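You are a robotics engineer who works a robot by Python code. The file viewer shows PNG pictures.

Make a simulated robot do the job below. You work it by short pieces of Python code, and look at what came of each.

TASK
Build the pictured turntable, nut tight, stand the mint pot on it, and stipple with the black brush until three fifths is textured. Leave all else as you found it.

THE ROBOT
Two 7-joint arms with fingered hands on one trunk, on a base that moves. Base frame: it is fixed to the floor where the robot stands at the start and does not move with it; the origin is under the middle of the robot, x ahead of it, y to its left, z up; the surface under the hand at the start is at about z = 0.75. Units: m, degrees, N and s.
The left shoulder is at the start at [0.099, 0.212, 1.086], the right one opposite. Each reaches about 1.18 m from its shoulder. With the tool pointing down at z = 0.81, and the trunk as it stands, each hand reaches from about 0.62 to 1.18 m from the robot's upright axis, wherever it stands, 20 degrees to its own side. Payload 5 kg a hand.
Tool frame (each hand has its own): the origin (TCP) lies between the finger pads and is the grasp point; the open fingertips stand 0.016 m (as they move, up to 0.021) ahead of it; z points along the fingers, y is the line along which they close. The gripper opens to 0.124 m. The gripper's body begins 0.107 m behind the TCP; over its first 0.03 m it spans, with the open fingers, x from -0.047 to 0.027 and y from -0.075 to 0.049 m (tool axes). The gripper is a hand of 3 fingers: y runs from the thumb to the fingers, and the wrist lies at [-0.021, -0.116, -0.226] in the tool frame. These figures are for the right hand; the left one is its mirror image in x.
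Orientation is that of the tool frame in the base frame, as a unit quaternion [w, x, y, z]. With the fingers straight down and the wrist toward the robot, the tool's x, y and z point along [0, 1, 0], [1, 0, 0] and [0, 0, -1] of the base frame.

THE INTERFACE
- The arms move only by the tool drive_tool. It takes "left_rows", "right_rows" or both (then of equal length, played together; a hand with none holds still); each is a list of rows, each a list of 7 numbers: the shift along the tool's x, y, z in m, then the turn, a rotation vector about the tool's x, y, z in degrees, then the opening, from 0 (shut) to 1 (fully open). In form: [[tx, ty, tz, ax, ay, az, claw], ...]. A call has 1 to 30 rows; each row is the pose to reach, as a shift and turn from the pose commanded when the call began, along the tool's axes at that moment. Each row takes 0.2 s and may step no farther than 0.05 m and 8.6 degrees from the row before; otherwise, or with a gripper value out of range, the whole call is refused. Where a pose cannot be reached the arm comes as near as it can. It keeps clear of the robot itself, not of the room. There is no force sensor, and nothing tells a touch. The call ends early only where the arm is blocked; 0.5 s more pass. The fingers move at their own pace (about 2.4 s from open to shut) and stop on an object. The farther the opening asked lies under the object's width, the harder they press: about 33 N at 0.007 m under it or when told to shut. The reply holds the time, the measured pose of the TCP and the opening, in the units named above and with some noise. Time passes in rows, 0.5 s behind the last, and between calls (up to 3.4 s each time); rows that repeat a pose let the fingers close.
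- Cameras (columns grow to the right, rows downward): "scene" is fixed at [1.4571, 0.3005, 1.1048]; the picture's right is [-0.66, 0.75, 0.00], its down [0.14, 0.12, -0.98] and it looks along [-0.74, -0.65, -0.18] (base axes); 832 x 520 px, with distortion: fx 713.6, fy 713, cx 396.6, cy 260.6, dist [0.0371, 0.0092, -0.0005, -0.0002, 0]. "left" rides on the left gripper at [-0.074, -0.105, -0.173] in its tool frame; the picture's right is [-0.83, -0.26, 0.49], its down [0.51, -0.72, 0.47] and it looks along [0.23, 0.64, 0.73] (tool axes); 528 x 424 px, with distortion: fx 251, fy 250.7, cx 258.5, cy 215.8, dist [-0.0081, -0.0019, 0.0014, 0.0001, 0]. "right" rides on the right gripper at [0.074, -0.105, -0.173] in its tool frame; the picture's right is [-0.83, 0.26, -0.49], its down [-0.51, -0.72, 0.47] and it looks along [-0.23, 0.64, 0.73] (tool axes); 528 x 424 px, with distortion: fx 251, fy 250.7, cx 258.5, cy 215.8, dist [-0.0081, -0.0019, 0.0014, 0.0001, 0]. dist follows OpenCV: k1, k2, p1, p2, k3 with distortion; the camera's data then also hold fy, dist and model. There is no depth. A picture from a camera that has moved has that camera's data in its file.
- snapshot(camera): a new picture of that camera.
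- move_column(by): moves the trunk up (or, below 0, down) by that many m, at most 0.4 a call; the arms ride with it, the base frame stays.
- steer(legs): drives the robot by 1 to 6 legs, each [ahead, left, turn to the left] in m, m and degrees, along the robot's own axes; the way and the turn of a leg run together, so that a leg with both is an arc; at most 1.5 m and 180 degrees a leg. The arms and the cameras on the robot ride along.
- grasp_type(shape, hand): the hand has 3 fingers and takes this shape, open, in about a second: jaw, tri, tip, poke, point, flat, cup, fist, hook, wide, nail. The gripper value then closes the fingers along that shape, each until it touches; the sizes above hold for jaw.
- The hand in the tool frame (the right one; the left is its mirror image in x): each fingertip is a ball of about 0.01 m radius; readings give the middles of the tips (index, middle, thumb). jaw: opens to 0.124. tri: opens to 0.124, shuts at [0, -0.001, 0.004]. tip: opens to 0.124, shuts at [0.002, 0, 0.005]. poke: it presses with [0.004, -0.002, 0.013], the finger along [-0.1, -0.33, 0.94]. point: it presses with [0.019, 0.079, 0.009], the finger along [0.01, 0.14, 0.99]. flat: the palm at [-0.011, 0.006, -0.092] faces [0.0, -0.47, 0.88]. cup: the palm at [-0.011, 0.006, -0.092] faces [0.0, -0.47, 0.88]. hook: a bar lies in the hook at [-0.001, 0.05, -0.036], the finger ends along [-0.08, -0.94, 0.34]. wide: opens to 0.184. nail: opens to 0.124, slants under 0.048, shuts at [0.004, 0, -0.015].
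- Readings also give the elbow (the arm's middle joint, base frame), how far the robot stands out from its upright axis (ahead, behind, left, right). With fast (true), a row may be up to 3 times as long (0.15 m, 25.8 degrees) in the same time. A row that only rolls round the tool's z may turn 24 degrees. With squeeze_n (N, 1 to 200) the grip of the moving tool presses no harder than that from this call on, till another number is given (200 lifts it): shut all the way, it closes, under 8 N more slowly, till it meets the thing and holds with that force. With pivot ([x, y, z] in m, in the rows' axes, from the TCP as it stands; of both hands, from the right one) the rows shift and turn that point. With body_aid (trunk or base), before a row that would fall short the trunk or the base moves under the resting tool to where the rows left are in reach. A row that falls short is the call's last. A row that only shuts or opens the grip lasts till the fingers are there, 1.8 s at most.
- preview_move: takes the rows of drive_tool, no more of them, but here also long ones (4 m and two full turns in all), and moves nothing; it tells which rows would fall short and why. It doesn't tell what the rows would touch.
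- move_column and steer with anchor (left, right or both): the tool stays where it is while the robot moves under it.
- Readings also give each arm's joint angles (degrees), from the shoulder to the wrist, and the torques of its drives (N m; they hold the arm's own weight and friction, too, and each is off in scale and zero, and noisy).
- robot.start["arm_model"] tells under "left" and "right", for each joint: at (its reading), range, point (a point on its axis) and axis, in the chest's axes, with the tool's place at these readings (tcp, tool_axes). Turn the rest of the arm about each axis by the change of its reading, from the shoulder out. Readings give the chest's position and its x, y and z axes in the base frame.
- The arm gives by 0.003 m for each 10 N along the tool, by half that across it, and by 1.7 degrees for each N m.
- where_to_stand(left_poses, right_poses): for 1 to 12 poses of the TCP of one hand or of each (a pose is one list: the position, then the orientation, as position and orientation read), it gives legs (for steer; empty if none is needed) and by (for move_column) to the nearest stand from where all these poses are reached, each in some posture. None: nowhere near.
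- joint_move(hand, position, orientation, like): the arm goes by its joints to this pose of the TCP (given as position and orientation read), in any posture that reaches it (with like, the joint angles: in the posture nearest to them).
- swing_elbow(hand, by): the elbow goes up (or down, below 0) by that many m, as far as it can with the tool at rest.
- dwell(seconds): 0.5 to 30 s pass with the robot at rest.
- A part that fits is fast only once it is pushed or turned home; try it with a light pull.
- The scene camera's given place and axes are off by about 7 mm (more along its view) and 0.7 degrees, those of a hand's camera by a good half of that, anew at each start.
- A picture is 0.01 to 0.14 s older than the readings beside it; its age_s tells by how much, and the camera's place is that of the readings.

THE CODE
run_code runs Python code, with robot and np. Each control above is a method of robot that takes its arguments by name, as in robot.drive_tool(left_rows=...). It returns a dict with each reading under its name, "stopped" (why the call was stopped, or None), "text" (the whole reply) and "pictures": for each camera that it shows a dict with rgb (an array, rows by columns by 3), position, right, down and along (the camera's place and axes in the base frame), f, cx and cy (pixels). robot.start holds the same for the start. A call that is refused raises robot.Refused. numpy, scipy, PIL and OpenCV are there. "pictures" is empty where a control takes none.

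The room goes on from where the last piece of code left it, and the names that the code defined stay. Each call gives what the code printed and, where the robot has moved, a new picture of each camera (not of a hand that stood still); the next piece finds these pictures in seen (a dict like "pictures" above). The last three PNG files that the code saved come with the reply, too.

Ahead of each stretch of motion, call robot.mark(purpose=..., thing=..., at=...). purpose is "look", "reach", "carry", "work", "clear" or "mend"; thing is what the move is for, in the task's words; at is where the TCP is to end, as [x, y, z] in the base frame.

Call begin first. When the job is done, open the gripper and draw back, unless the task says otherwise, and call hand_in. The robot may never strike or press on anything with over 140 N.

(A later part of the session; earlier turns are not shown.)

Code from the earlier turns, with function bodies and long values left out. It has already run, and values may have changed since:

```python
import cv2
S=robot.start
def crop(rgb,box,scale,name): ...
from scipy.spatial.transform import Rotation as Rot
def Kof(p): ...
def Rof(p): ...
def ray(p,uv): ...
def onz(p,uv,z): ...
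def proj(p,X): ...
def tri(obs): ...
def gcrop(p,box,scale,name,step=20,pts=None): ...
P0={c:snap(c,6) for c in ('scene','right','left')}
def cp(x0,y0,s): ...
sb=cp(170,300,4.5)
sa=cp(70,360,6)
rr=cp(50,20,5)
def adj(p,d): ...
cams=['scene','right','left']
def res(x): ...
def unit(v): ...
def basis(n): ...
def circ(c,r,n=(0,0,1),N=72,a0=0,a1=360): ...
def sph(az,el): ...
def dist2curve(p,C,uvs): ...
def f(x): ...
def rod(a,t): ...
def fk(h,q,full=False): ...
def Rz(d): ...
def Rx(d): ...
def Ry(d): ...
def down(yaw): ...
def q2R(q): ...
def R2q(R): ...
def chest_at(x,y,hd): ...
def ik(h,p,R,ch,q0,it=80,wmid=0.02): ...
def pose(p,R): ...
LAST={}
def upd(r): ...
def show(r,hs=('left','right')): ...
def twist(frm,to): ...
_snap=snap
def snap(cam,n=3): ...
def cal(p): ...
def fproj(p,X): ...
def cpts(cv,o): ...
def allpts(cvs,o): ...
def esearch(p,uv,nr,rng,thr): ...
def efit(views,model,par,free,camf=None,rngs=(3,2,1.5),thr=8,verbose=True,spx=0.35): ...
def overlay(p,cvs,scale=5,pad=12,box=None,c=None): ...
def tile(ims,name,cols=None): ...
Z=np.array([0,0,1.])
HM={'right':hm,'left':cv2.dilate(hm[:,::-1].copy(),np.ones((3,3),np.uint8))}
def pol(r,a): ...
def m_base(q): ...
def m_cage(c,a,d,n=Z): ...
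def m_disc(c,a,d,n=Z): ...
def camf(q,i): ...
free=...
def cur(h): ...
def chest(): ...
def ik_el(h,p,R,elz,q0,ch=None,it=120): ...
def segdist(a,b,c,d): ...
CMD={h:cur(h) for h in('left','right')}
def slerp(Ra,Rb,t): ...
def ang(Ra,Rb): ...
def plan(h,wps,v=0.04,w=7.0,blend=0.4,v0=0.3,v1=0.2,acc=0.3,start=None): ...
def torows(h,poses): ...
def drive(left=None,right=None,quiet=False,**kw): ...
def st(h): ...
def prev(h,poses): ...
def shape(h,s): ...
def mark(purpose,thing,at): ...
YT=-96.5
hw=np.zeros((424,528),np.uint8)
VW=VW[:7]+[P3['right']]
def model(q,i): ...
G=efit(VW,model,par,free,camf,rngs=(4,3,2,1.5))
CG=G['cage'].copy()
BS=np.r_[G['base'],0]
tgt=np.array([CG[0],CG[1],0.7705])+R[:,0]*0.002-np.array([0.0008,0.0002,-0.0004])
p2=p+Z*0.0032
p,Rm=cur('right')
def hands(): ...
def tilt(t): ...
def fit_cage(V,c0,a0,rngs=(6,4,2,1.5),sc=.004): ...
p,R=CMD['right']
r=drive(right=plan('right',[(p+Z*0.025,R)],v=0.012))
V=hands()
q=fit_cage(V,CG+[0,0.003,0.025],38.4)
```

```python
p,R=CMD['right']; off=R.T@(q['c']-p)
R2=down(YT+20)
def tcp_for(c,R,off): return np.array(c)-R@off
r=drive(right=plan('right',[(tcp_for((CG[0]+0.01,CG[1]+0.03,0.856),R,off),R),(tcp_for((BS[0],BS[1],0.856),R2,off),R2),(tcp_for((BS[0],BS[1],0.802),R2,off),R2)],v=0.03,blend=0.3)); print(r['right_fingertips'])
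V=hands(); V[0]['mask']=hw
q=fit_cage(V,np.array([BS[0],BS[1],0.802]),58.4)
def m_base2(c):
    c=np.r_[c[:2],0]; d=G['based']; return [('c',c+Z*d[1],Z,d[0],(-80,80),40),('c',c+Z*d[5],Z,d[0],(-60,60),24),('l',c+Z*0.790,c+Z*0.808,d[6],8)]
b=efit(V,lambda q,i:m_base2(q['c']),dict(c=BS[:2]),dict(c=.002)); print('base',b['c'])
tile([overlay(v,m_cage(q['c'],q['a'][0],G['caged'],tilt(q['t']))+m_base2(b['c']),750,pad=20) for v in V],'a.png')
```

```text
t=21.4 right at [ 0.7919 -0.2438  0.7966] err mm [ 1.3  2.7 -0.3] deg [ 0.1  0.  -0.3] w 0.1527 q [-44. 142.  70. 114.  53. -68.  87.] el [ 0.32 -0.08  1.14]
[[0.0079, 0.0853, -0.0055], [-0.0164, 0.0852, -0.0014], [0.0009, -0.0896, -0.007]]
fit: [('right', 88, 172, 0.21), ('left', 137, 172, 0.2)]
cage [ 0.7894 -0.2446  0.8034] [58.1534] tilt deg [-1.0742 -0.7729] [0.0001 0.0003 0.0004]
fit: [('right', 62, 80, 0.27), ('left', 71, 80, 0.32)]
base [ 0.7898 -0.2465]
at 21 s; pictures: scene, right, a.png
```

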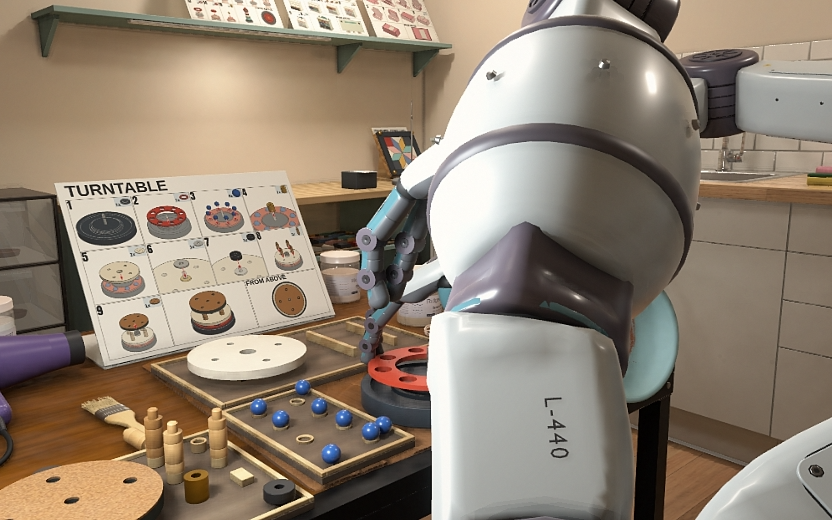

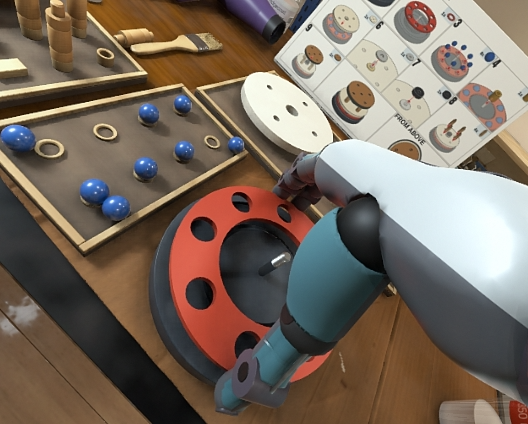

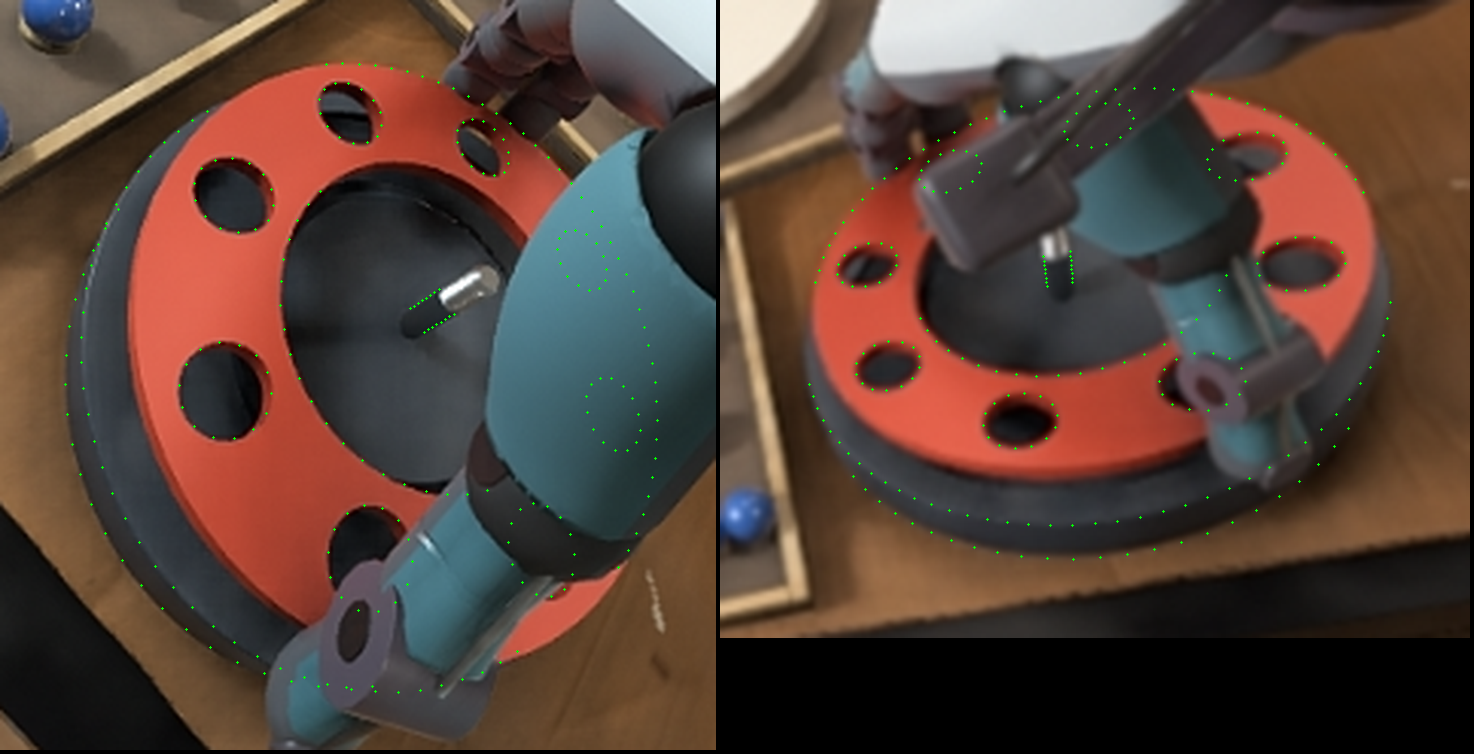

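```python
p,R=CMD['right']; d=np.r_[b['c']-q['c'][:2],0]; d[0]-=0.0002
r=drive(right=plan('right',[(p+d-Z*0.005,R),(p+d-Z*0.0098,R)],v=0.005))
V=hands(); V[0]['mask']=hw
q=fit_cage(V,np.array([BS[0],BS[1],0.7935]),58.2,rngs=(3,2,1.5))
b=efit(V,lambda q,i:m_base2(q['c']),dict(c=BS[:2]),dict(c=.002)); print('base',b['c'],r['right_fingertips'])
```

```text
t=22.6 right at [ 0.789  -0.2474  0.7855] err mm [-1.8  1.1 -1.6] deg [ 0.1  0.  -0.3] w 0.1527 q [-45. 142.  70. 114.  52. -68.  87.] el [ 0.32 -0.08  1.13]
fit: [('right', 92, 172, 0.21), ('left', 137, 172, 0.28)]
cage [ 0.7887 -0.2467  0.7933] [58.2659] tilt deg [-0.6751 -0.7405] [0.0001 0.0003 0.0004]
fit: [('right', 64, 80, 0.32), ('left', 72, 80, 0.42)]
base [ 0.7898 -0.2462] [[0.0084, 0.0846, -0.0059], [-0.0158, 0.0853, -0.0019], [0.0009, -0.0896, -0.007]]
at 23 s; pictures: scene, right
```

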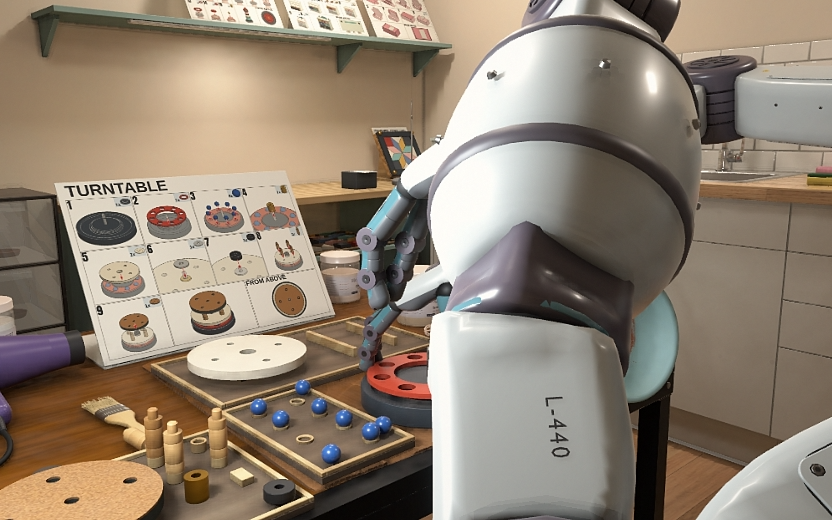

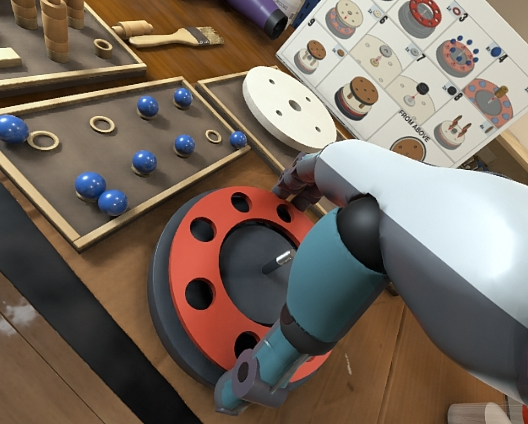

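```python
MS={'left':[],'right':[]}
def upd(r):
    LAST.update({k:v for k,v in r.items() if k not in('pictures',)})
    for h in MS:
        if h in r.get('pictures',{}) and h+'_position' in r:
            c=r['pictures'][h]; R=q2R(r[h+'_orientation']); MS[h].append((R.T@(c['position']-np.array(r[h+'_position'])),R.T@Rof(c)))
    return r
upd(dict(S)); upd(r)
p,R=CMD['right']; p=p+[0.0007,0.0002,-0.0003]
r=drive(right=[(p,R,0.78),(p,R,0.78),(p,R,0.86),(p,R,0.93),(p,R,0.98)],quiet=True)
mark('clear','red cage',p+Z*0.08)
r=drive(right=plan('right',[(p+Z*0.075,R,1.0)],v=0.025))
V=hands(); V[0]['mask']=hw
q=fit_cage(V,np.array([BS[0],BS[1],0.785]),58.2,rngs=(5,3,2,1.5))
b=efit(V,lambda q,i:m_base2(q['c']),dict(c=BS[:2]),dict(c=.002)); print('base',b['c'],r['right_fingertips'])
tile([overlay(v,m_cage(q['c'],q['a'][0],G['caged'],tilt(q['t']))+m_base2(b['c']),750,pad=20) for v in V],'a.png')
for h in MS: print([m[0] for m in MS[h]])
```

```text
t=26.5 right at [ 0.7926 -0.2469  0.8602] err mm [ 1.1  1.4 -1.6] deg [-0.   0.  -0.3] w 0.1837 q [-41. 142.  73. 114.  59. -70.  83.] el [ 0.32 -0.07  1.17]
fit: [('right', 131, 172, 0.18), ('left', 135, 172, 0.46)]
cage [ 0.7886 -0.2466  0.7851] [58.597] tilt deg [0.1196 0.2286] [0.0001 0.0002 0.0005]
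fit: [('right', 69, 80, 0.33), ('left', 70, 80, 0.46)]
base [ 0.7888 -0.2471] [[0.0094, 0.1006, -0.0202], [-0.0149, 0.1018, -0.0175], [0.0002, -0.1028, -0.0194]]
[array([-0.0755, -0.1045, -0.1726])]
[array([ 0.0729, -0.1035, -0.172 ])]
at 26 s; pictures: scene, right, a.png
```

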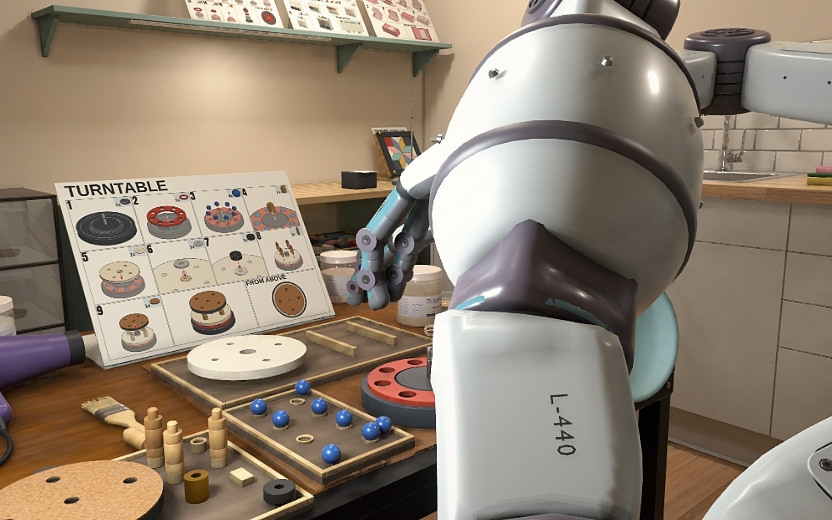

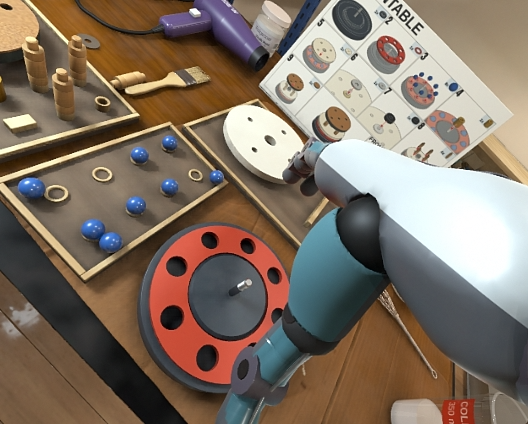

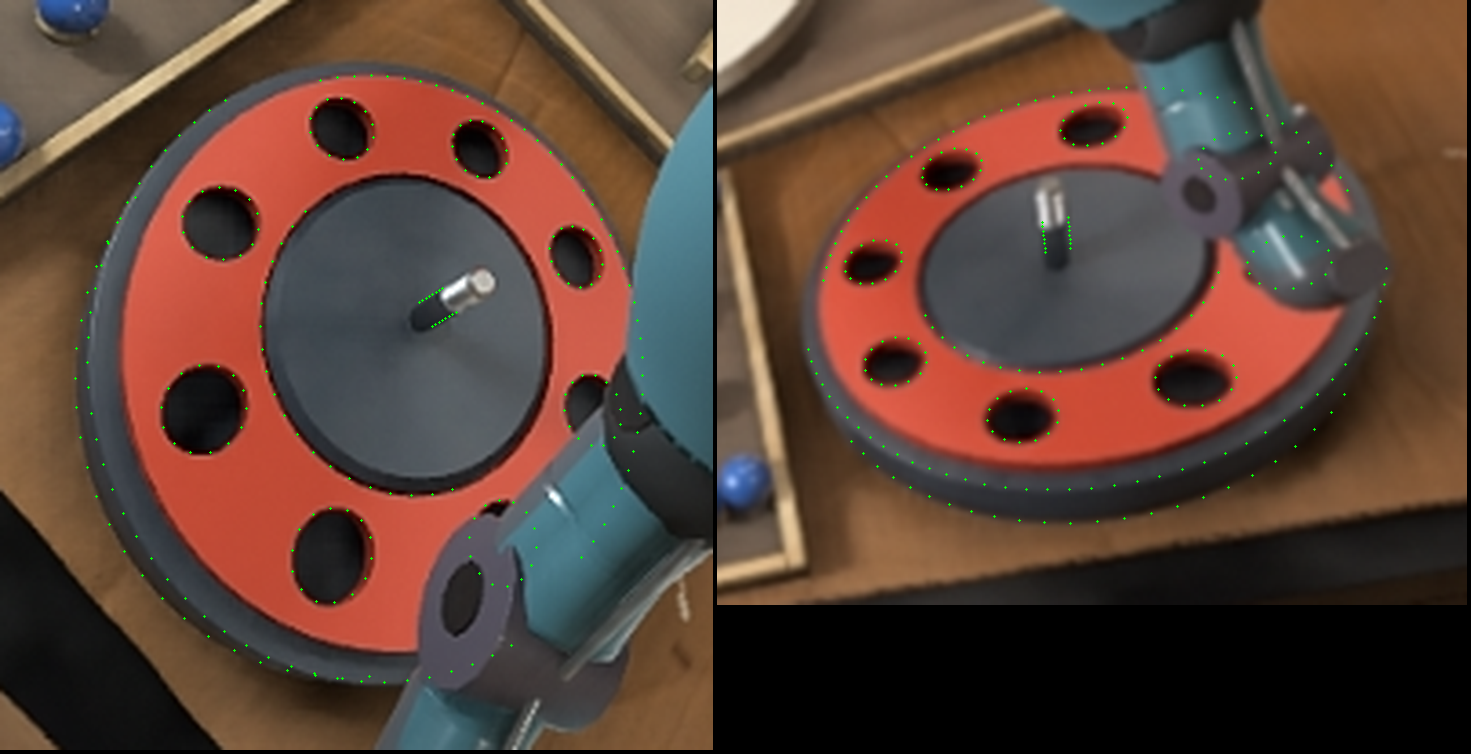

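```python
CAGE=q['c'].copy(); CAGEA=q['a'][0]
P4={'right':V[0],'left':V[1]}
gcrop(V[0],(0,110,240,290),6,'a.png')
cs=cal(P0['scene']); cr=cal(P4['right']); c0=cal(P0['right'])
for nm,a,bb in [('near-right top',sb(1100,617),rr(428,492)),('near-left top',sa(1515,690),rr(620,381)),('far-left top',sb(232,506),rr(995,672)),('tray3 near-right',sa(1462,820),rr(607,333))]:
    print(nm,tri([(cs,a),(c0,bb)]))
```

```text
near-right top (array([ 0.9023, -0.1756,  0.7655]), [array([0.1, 0. ]), array([0.1, 0. ])])
near-left top (array([ 1.0252, -0.1895,  0.7652]), [array([-0.5, -0.2]), array([-0.2,  0. ])])
far-left top (array([ 0.9995, -0.3954,  0.766 ]), [array([-0.7, -0.6]), array([-0.4,  0.2])])
tray3 near-right (array([ 1.0544, -0.1689,  0.7619]), [array([0., 0.]), array([ 0., -0.])])
at 26 s; pictures: a.png
```

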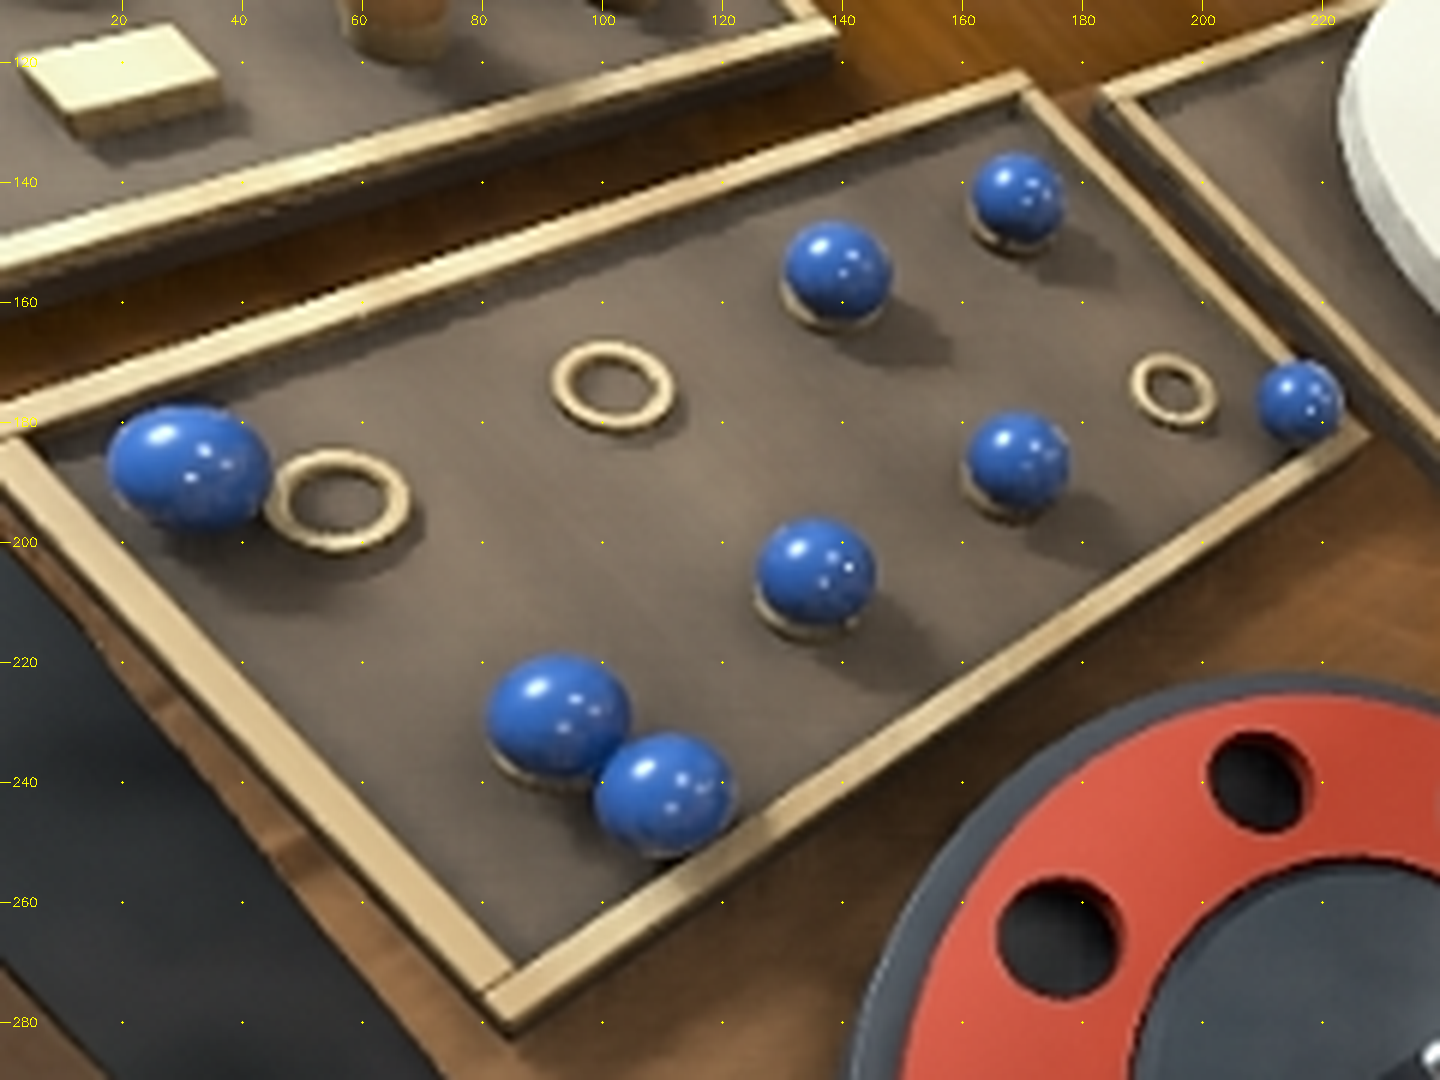

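```python
def snap(cam,n=3):
    p=_snap(cam,n); p['cam']=cam
    if cam in MS:
        R=q2R(LAST[cam+'_orientation']); t=np.array(LAST[cam+'_position'])
        if not MS[cam] or len(MS[cam][-1])<3 or MS[cam][-1][2]!=LAST['t']: MS[cam].append((R.T@(p['position']-t),R.T@Rof(p),LAST['t']))
    return p
BL=G['balls'].copy()
OBSR=(np.array([0.665,-0.42,0.90]),down(-10))
shape('right','jaw')
mark('clear','red cage',OBSR[0])
p,R=CMD['right']
plr=plan('right',[(p+[-0.02,-0.04,0.04],slerp(R,OBSR[1],0.3)),(OBSR[0],OBSR[1],1.0)])
prev('right',plr)
drive(right=plr)
mark('reach','blue ball',BL[4])
shape('left','tri')
pll=plan('left',[(BL[4]+[0,0.02,0.13],down(-105),0.5),(BL[4]+[0,0,0.05],down(-112),0.3)])
prev('left',pll)
r=drive(left=pll); print(r['left_fingertips'])
V=hands()
```

```text
right jaw 0.1222 [[0.0077, 0.0731, 0.0026], [-0.0149, 0.0748, 0.0046], [0.0012, -0.0726, 0.0031]]
every row is in reach
right fingertips at the last pose, as now bent (base frame): [[0.739, -0.424, 0.896], [0.737, -0.447, 0.895], [0.594, -0.405, 0.898]]
t=30.5 right at [ 0.6658 -0.419   0.8997] err mm [ 0.8  1.  -0.3] deg [-0.2 -0.1  0. ] w 0.1144 q [-49. 137.  87.  72. 118. -63. -45.] el [ 0.28 -0.06  1.11]
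left tri 0.1222 [[-0.0117, 0.0714, 0.0041], [0.0132, 0.0706, 0.0048], [-0.0002, -0.0721, 0.0025]]
every row is in reach
left fingertips at the last pose, as now bent (base frame): [[0.889, -0.321, 0.818], [0.912, -0.33, 0.817], [0.954, -0.192, 0.82]]
t=34.1 left at [ 0.9264 -0.2589  0.8215] err mm [-1.7  0.3 -0.7] deg [-0.2  0.  -0.1] w 0.0363 q [ 94.  37. -51. 105.  56. -77.  19.] el [1.24 0.17 0.89]
[[-0.0119, 0.0278, 0.0057], [0.0127, 0.0267, 0.0042], [-0.0006, -0.0271, 0.0025]]
at 34 s; pictures: scene, right, left
```

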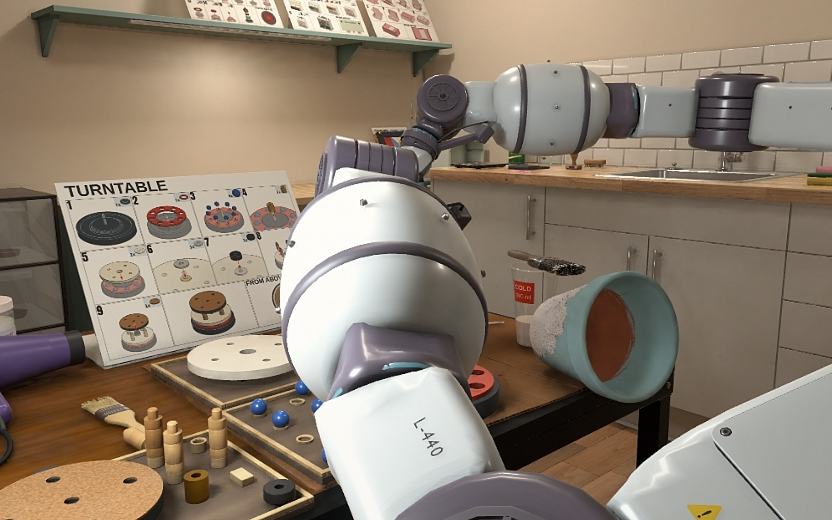

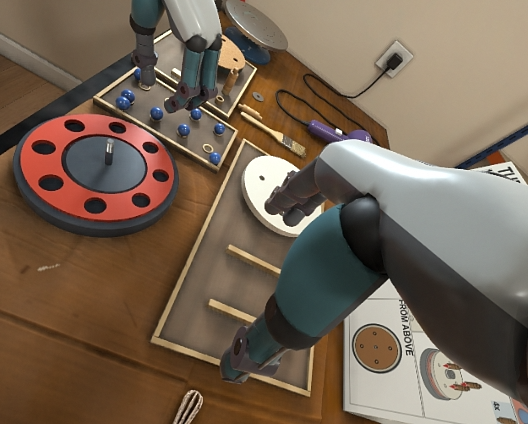

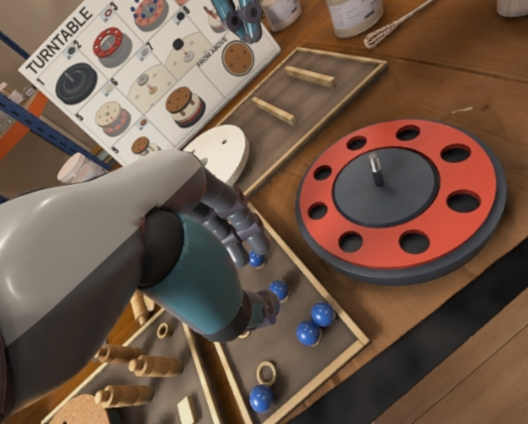

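```python
P5={'right':V[0],'left':V[1]}; P5['right']['mask']=HM['right']
hl=np.zeros((424,528),np.uint8)
cv2.fillPoly(hl,[np.array([(0,195),(150,145),(195,147),(235,190),(272,240),(262,258),(245,272),(247,290),(283,288),(283,325),(235,346),(190,335),(140,292),(90,370),(0,424)])],1)
P5['left']['mask']=hl
VW=VW[:8]+[P4['right'],P5['right'],P5['left']]; ST=[0,3,3,2,2,0,0,0,0,0,0]
par={k:G[k].copy() for k in free}; par['dv']=np.zeros((11,6)); par['st']=np.zeros((4,3)); par['cage2']=CAGE; par['cage2a']=[CAGEA]
free.update(cage2=.002,cage2a=1)
par['cal']=G['cal'].copy()
def model(q,i):
    cv=[]
    if i!=7: cv=[('s',b,q['rb'][0],12) for b in q['balls']]
    if i<7: cv+=m_base(q)
    if i>7:
        c=np.r_[q['base'],0]; d=q['based']
        cv+=m_cage(q['cage2'],q['cage2a'][0],q['caged'])+[('c',c+Z*d[1],Z,d[0],(80,280),30),('l',c+Z*0.790,c+Z*0.808,d[6],8)]
    if i not in(2,8,9,10): cv+=m_cage(q['cage'],q['cagea'][0],q['caged'])
    if i not in(2,): cv+=m_disc(q['white'],q['whitea'][0],q['whited'])
    if i in(0,1,2,4): cv+=m_disc(q['cork'],q['corka'][0],q['corkd'])
    return cv
G=efit(VW,model,par,free,camf,rngs=(4,2.5,1.5))
for k in free: 
    if k in('cal','dv'): print(k,np.c_[G[k][:,:3]*1000,np.degrees(G[k][:,3:])].round(2))
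    else: print(k,G[k],G['_sd'][k].max().round(4))
print(G['_sd']['cal'].reshape(3,6)[:,:3])
tile([overlay(VW[i],model(G,i),760,c=camf(G,i)) for i in (9,10)],'a.png',2)
for h in MS: print(np.array([m[0] for m in MS[h]]))
```

```text
fit: [('scene', 600, 668, 0.14), ('right', 498, 668, 0.11), ('left', 210, 370, 0.22), ('right', 517, 542, 0.1), ('left', 453, 668, 0.15), ('right', 369, 542, 0.09), ('left', 516, 542, 0.16), ('right', 216, 298, 0.14), ('right', 347, 440, 0.13), ('right', 345, 440, 0.13), ('left', 300, 440, 0.12)]
cal [[-2.66  2.96  3.83 -0.49 -0.32  0.44]
 [-0.58  0.44  0.49  0.04 -0.23  0.08]
 [ 1.49 -4.38 -1.18  0.31  0.21  0.22]]
dv [[ 0.    0.    0.    0.    0.    0.  ]
 [ 0.28  0.11 -0.33  0.05  0.04 -0.03]
 [-0.2   0.06  0.33 -0.   -0.11  0.03]
 [ 0.08 -0.21 -0.19  0.1   0.    0.02]
 [ 0.17  0.09  0.07 -0.04  0.04  0.01]
 [-0.04 -0.27  0.13 -0.05  0.02 -0.01]
 [ 0.15  0.4  -0.14 -0.08  0.05 -0.01]
 [ 0.03  0.14 -0.12 -0.03 -0.04  0.01]
 [-0.38 -0.01  0.12 -0.01 -0.05  0.02]
 [ 0.04  0.25  0.4  -0.06  0.03  0.  ]
 [-0.13 -0.59 -0.26  0.12  0.02 -0.03]]
st [[ 0.      0.      0.    ]
 [ 0.      0.      0.    ]
 [-0.0002  0.0002  0.0007]
 [-0.      0.0009  0.0003]] 0.0015
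balls [[ 0.8934 -0.3701  0.7725]
 [ 0.9697 -0.3609  0.7725]
 [ 0.9754 -0.3135  0.7722]
 [ 0.922  -0.3072  0.7721]
 [ 0.9275 -0.2598  0.7722]
 [ 0.9328 -0.2123  0.7723]
 [ 0.9122 -0.213   0.7724]
 [ 0.9982 -0.2056  0.7721]] 0.0009
rb [0.0096] 0.0
base [ 0.7884 -0.2473] 0.0004
based [0.0872 0.7788 0.0757 0.0447 0.7822 0.7554 0.0039 0.825 ] 0.004
cage [ 0.6967 -0.4819  0.7821] 0.0009
cagea [38.2802] 0.1031
caged [0.0797 0.0456 0.0627 0.0104] 0.0001
white [ 0.8787 -0.5035  0.788 ] 0.0009
whitea [-6.7068] 0.173
whited [0.0818 0.0114 0.0497 0.0049 0.0119] 0.0002
cork [ 1.2196 -0.2909  0.7858] 0.0009
corka [-6.5528] 0.3043
corkd [0.074  0.0058 0.0499 0.0057 0.0133] 0.0005
cage2 [ 0.7886 -0.2463  0.7852] 0.0009
cage2a [58.4568] 0.0923
[[0.0014 0.0011 0.0015]
 [0.0006 0.0006 0.0008]
 [0.0007 0.0007 0.0008]]
[[-0.0755 -0.1045 -0.1726]
 [-0.0725 -0.1036 -0.1724]]
[[ 0.0729 -0.1035 -0.172 ]
 [ 0.0747 -0.1048 -0.1729]]
at 34 s; pictures: a.png
```

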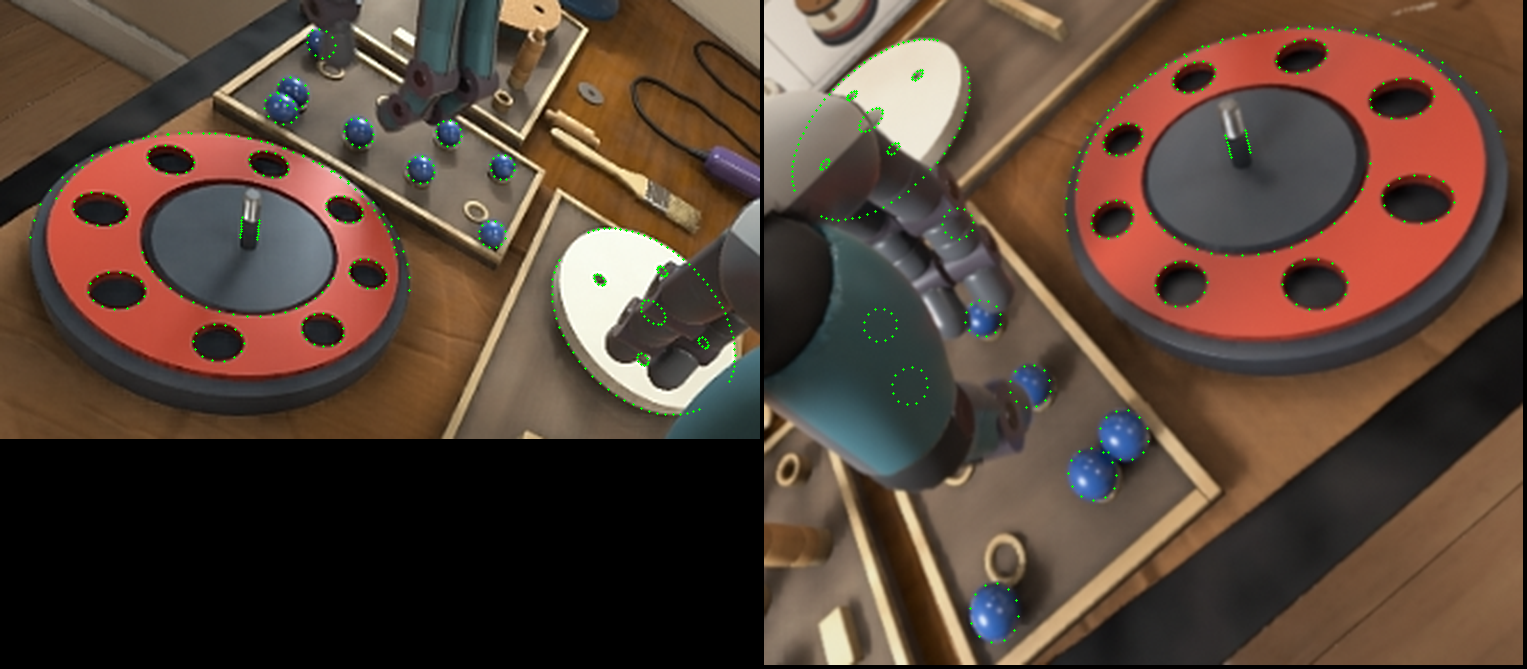

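```python
CAL=dict(zip(cams,G['cal'])); BL=G['balls'].copy(); BS=np.r_[G['base'],0]; CAGE=G['cage2'].copy(); CAGEA=G['cage2a'][0]
MOUNT={'left':np.array([-0.074,-0.1047,-0.1727]),'right':np.array([0.074,-0.1047,-0.1727])}
def MR(h): return Rot.from_matrix([m[1] for m in MS[h]]).mean().as_matrix()
def tcp(v):
    h=v['cam']; R=Rof(v)@MR(h).T; return v['position']-R@MOUNT[h],R
def err(v):
    h=v['cam']; p,R=tcp(v); print(h,'tcp',p,'- cmd mm',((p-CMD[h][0])*1000).round(1),'deg',np.degrees(Rot.from_matrix(R@CMD[h][1].T).as_rotvec()).round(2)); return p-CMD[h][0]
eL=err(P5['left']); err(P5['right'])
HOLES=[CAGE+pol(G['caged'][2],CAGEA+45*k) for k in range(8)]
for k,hh in enumerate(HOLES): print(k,(CAGEA+45*k)%360,hh)
R=CMD['left'][1]
g=BL[4]+Z*0.007-R[:,1]*0.002-eL
r=drive(left=plan('left',[(g,R,0.28)],v=0.018)+[(g,R,0.1)],squeeze_n=8); print(r['left_fingertips'])
V=hands(); err(V[1])
tile([overlay(v,[('s',BL[4],0.0097,20)],8,pad=35) for v in V],'a.png')
```

```text
left tcp [ 0.928  -0.2605  0.8212] - cmd mm [-0.1 -1.2 -1. ] deg [-0.22 -0.09 -0.04]
right tcp [ 0.6659 -0.4186  0.9005] - cmd mm [0.9 1.4 0.5] deg [-0.29 -0.04  0.02]
0 58.456794869344826 [ 0.8214 -0.1928  0.7852]
1 103.45679486934483 [ 0.774  -0.1852  0.7852]
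2 148.45679486934483 [ 0.7351 -0.2134  0.7852]
3 193.45679486934483 [ 0.7276 -0.2609  0.7852]
4 238.45679486934483 [ 0.7558 -0.2997  0.7852]
5 283.45679486934483 [ 0.8032 -0.3073  0.7852]
6 328.45679486934483 [ 0.8421 -0.2791  0.7852]
7 13.456794869344833 [ 0.8496 -0.2317  0.7852]
t=39.1 left at [ 0.9273 -0.2561  0.7803] err mm [-1.   0.6  0.1] deg [ 0.1 -0.  -0. ] w 0.0188 q [ 91.  38. -53. 104.  54. -74.  19.] el [1.25 0.18 0.88]
[[-0.0119, 0.015, 0.0025], [0.012, 0.0171, 0.0036], [-0.0001, -0.0148, 0.0026]]
left tcp [ 0.9285 -0.2569  0.7802] - cmd mm [ 0.1 -0.2  0.1] deg [ 0.05 -0.09 -0.09]
at 39 s; pictures: scene, left, a.png
```

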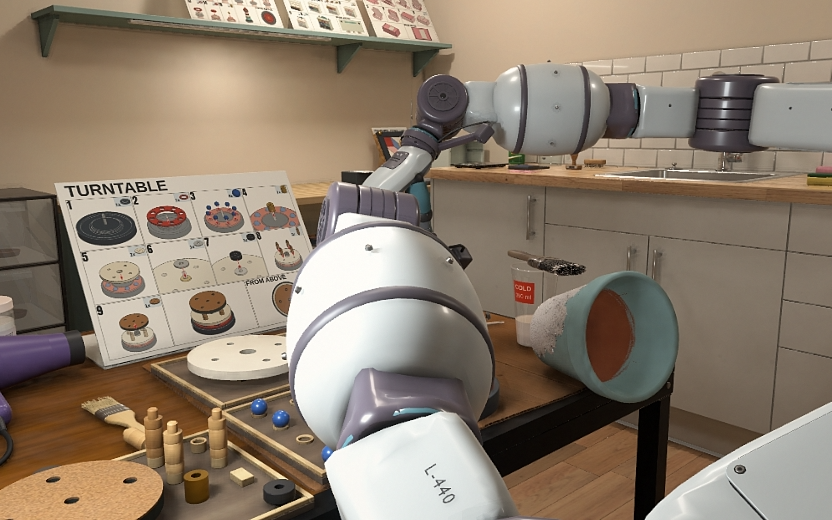

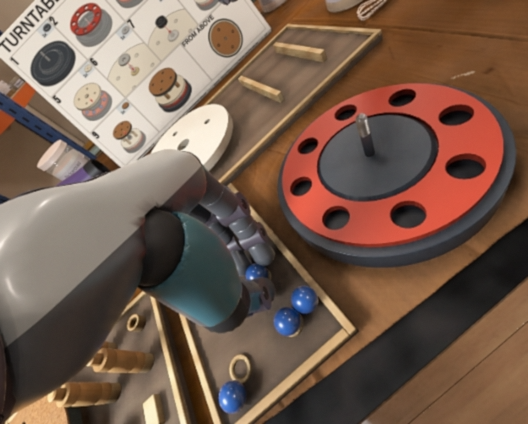

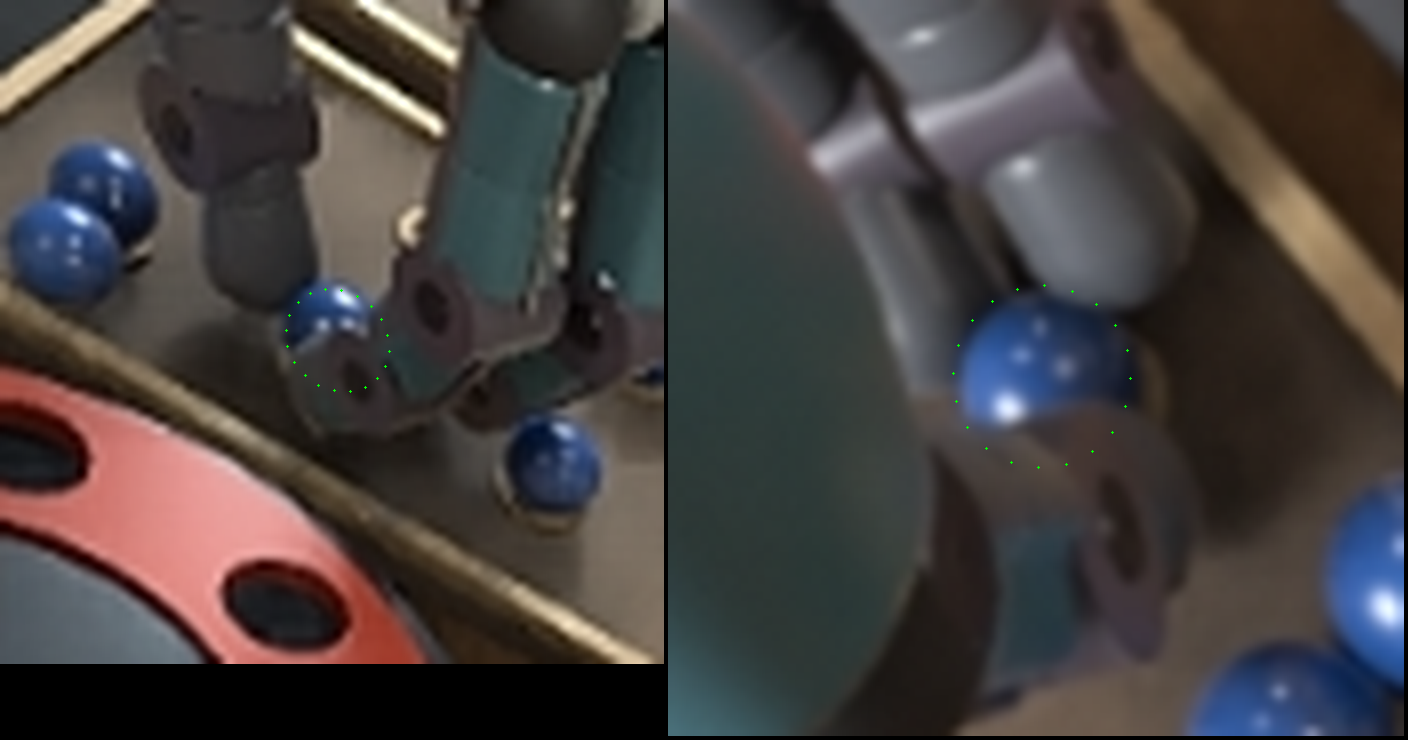

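```python
def fit_ball(V,c0,rngs=(4,2.5,1.5),s=.003):
    # blue-mask silhouette fit: only edges between blue and not blue count
    VV=[]
    for v in V:
        w=dict(v); a=v['rgb'].astype(float); bl=np.clip((a[...,2]-np.maximum(a[...,0],a[...,1]*0.85))*3,0,150); w['rgb']=np.dstack([bl]*3); w.pop('sm',None); w['mask']=None; VV.append(w)
    q=efit(VV,lambda q,i:[('s',q['c'],0.0097,36)],dict(c=c0),dict(c=s),rngs=rngs,thr=15); return q['c'],q['_sd']['c']
p,R=CMD['left']; offb=R.T@(BL[4]-p)
mark('carry','blue ball',HOLES[7]+Z*0.015)
tg=tcp_for(HOLES[7]+Z*0.018,R,offb)
r=drive(left=plan('left',[(p+Z*0.04,R),(tg+Z*0.012,R),(tg,R)],v=0.025,blend=0.45)); print(r['left_fingertips'])
V=hands(); err(V[1])
c,sd=fit_ball(V,HOLES[7]+Z*0.018); print(c,sd,'to hole',(c-HOLES[7])*1000,'in tool',R.T@(c-tcp(V[1])[0]))
tile([overlay(v,[('s',c,0.0097,20),('c',HOLES[7],Z,0.0105,'all',20)],8,pad=25) for v in V],'a.png')
```

```text
t=41.3 left at [ 0.8485 -0.2276  0.8105] err mm [-2.   1.  -0.7] deg [ 0.1 -0.  -0. ] w 0.013 q [ 93.  33. -54. 110.  50. -80.  28.] el [1.22 0.15 0.88]
[[-0.0117, 0.014, 0.0053], [0.0134, 0.0149, 0.0037], [-0.0015, -0.0109, 0.0023]]
left tcp [ 0.8499 -0.2295  0.8105] - cmd mm [-0.5 -0.9 -0.8] deg [ 0.16 -0.02 -0.07]
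fit: [('right', 4, 36, 0.3), ('left', 6, 36, 0.32)]
[ 0.8492 -0.2337  0.804 ] [0.0004 0.0005 0.0008] to hole [-0.4203 -2.0443 18.7698] in tool [0.0009 0.0042 0.0065]
at 42 s; pictures: scene, left, a.png
```

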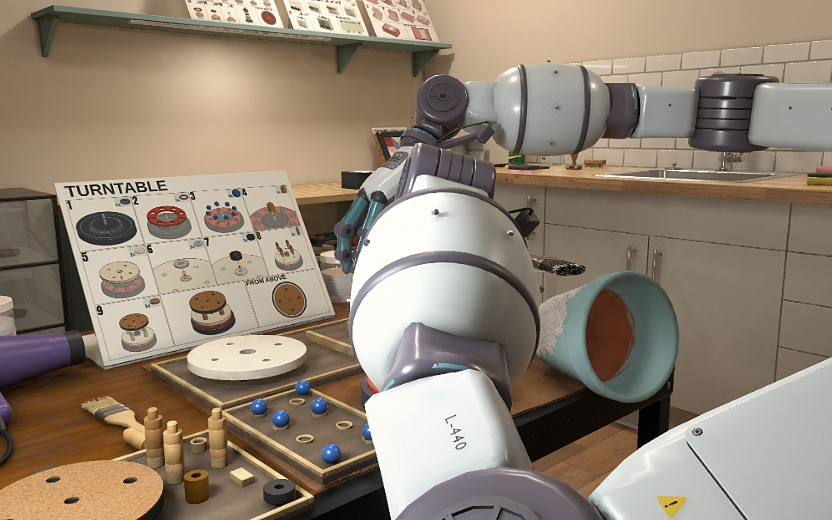

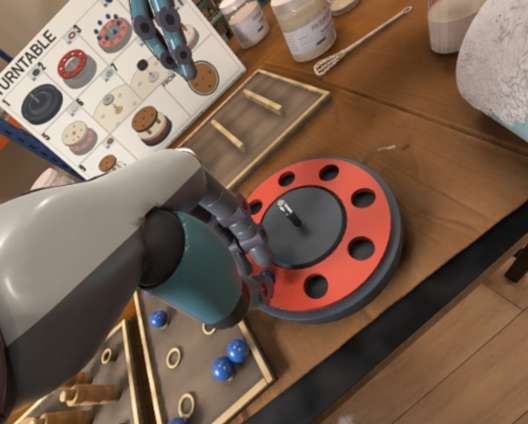

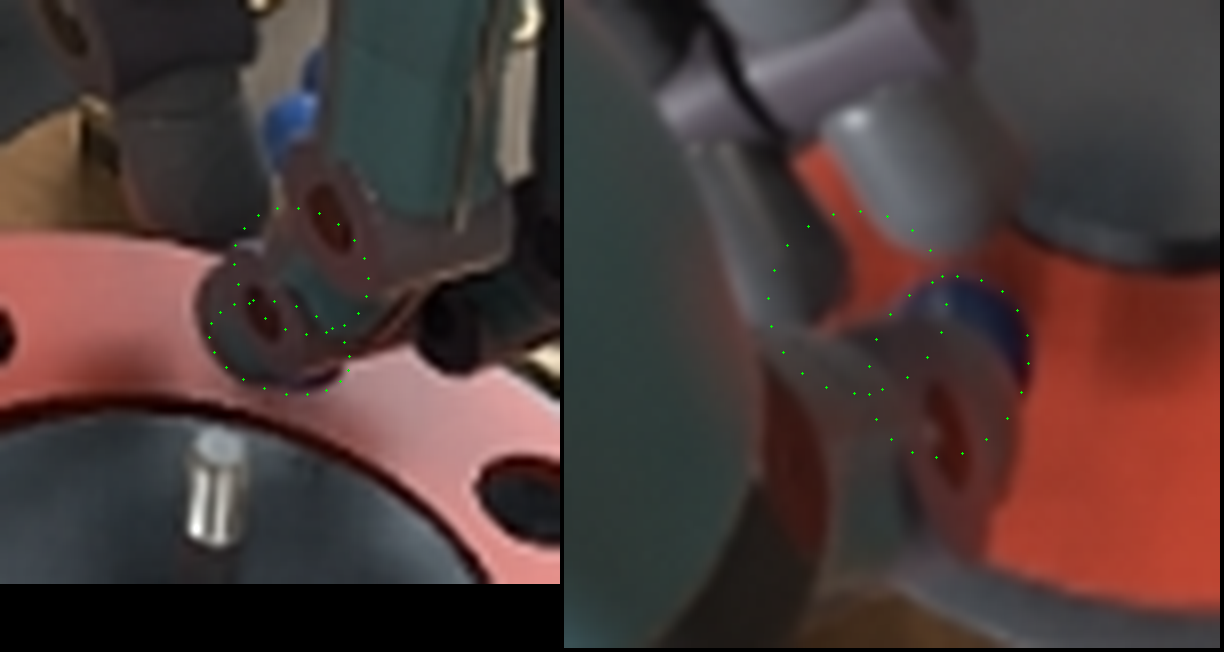

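```python
mark('reach','blue ball',BL[3])
p,R=CMD['left']
g=BL[3]+Z*0.0052-R[:,1]*0.002
r=drive(left=plan('left',[(g+Z*0.045,R,0.28),(g+Z*0.02,R,0.28)],v=0.025))
V=hands(); err(V[1])
c,sd=fit_ball(V,HOLES[7]-Z*0.003); print(c,sd,'to hole',(c-HOLES[7])*1000)
tile([overlay(v,[('s',c,0.0097,20),('s',BL[3],0.0097,20)],6,pad=25) for v in V],'a.png')
```

```text
t=43.7 left at [ 0.9206 -0.3056  0.7967] err mm [-2.2 -0.2 -0.6] deg [ 0.1  0.1 -0. ] w 0.0345 q [ 95.  33. -53.  96.  55. -74.  16.] el [1.22 0.14 0.89]
left tcp [ 0.9217 -0.3079  0.7968] - cmd mm [-1.  -2.5 -0.5] deg [ 0.07 -0.02 -0.07]
fit: [('right', 16, 36, 0.25), ('left', 24, 36, 0.23)]
[ 0.8498 -0.2324  0.7836] [0.0002 0.0002 0.0004] to hole [ 0.2124 -0.7607 -1.6516]
at 44 s; pictures: scene, left, a.png
```

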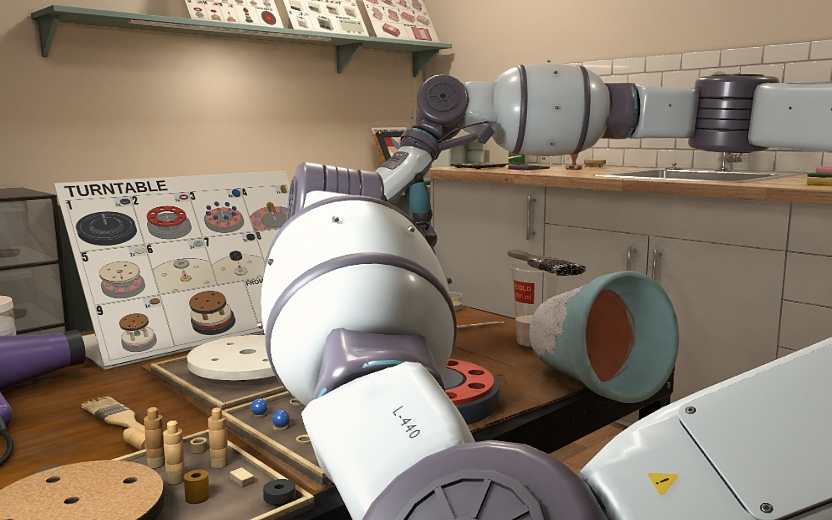

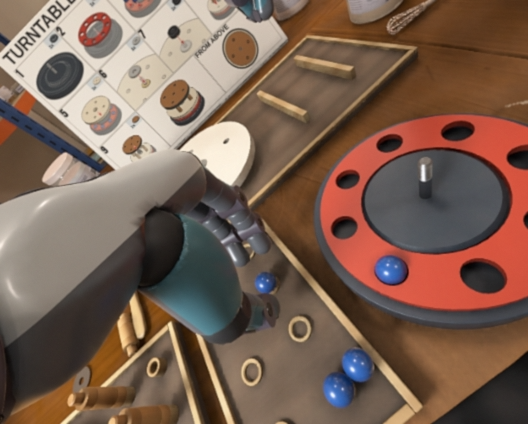

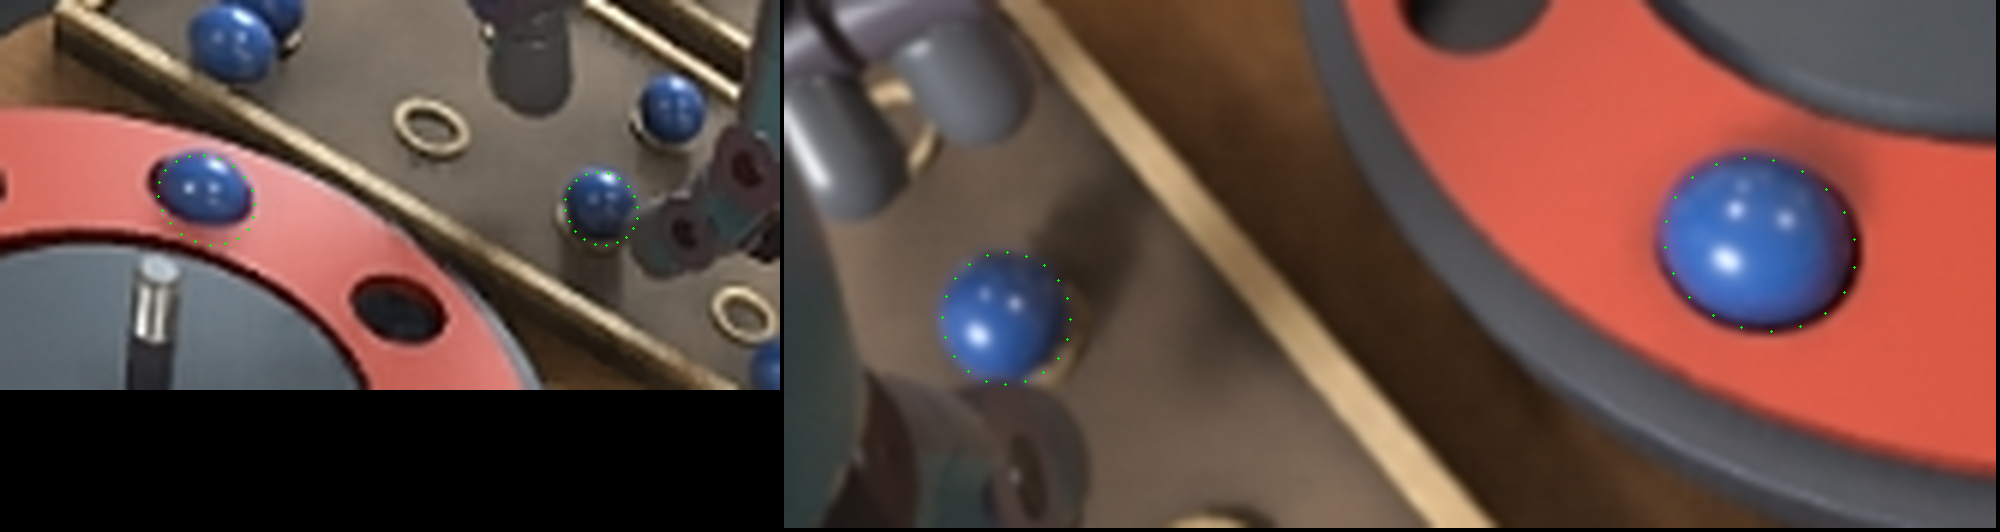

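```python
g=BL[3]+Z*0.0052-R[:,1]*0.002+np.array([0.0002,0.0005,0])
r=drive(left=plan('left',[(g,R,0.25)],v=0.01)+[(g,R,0.0)],squeeze_n=4); print(r['left_fingertips'])
v=snap('left'); err(v); c,sd=fit_ball([v,snap('right')],BL[3]); print(c,'in tool',R.T@(c-tcp(v)[0]))
im1=overlay(v,[('s',c,0.0097,20)],8,pad=30)
mark('carry','blue ball',HOLES[6]+Z*0.015)
r=drive(left=plan('left',[(g+Z*0.01,R)],v=0.005)); print(r['left_fingertips'])
V=hands(); err(V[1]); c,sd=fit_ball(V,BL[3]+Z*0.01); print(c,'in tool',R.T@(c-tcp(V[1])[0]))
tile([im1]+[overlay(v,[('s',c,0.0097,20)],8,pad=30) for v in V[::-1]],'a.png')
```

```text
t=47.7 left at [ 0.9214 -0.3044  0.7775] err mm [-1.6  0.5  0.2] deg [ 0.2 -0.  -0.1] w 0.0179 q [ 94.  33. -53.  96.  54. -73.  16.] el [1.22 0.15 0.88]
[[-0.012, 0.0174, 0.0049], [0.0121, 0.0168, 0.0047], [0.0, -0.022, 0.0043]]
left tcp [ 0.923  -0.3049  0.7797] - cmd mm [ 0.  -0.   2.4] deg [ 0.16 -0.08 -0.03]
fit: [('left', 34, 36, 0.29), ('right', 30, 36, 0.5)]
[ 0.9227 -0.3041  0.7756] in tool [-0.0006 -0.0006  0.004 ]
t=49.4 left at [ 0.9215 -0.3047  0.7874] err mm [-1.5  0.2  0.1] deg [ 0.1 -0.  -0. ] w 0.0118 q [ 94.  33. -53.  96.  54. -74.  16.] el [1.22 0.15 0.88]
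[[-0.012, 0.012, 0.0048], [0.0121, 0.0168, 0.0047], [0.0007, -0.0173, 0.0022]]
left tcp [ 0.9224 -0.3062  0.7877] - cmd mm [-0.6 -1.3  0.4] deg [ 0.13  0.07 -0.1 ]
fit: [('right', 21, 36, 0.19), ('left', 22, 36, 0.25)]
[ 0.923  -0.3062  0.7835] in tool [ 0.0006 -0.0002  0.0042]
at 50 s; pictures: scene, left, a.png
```

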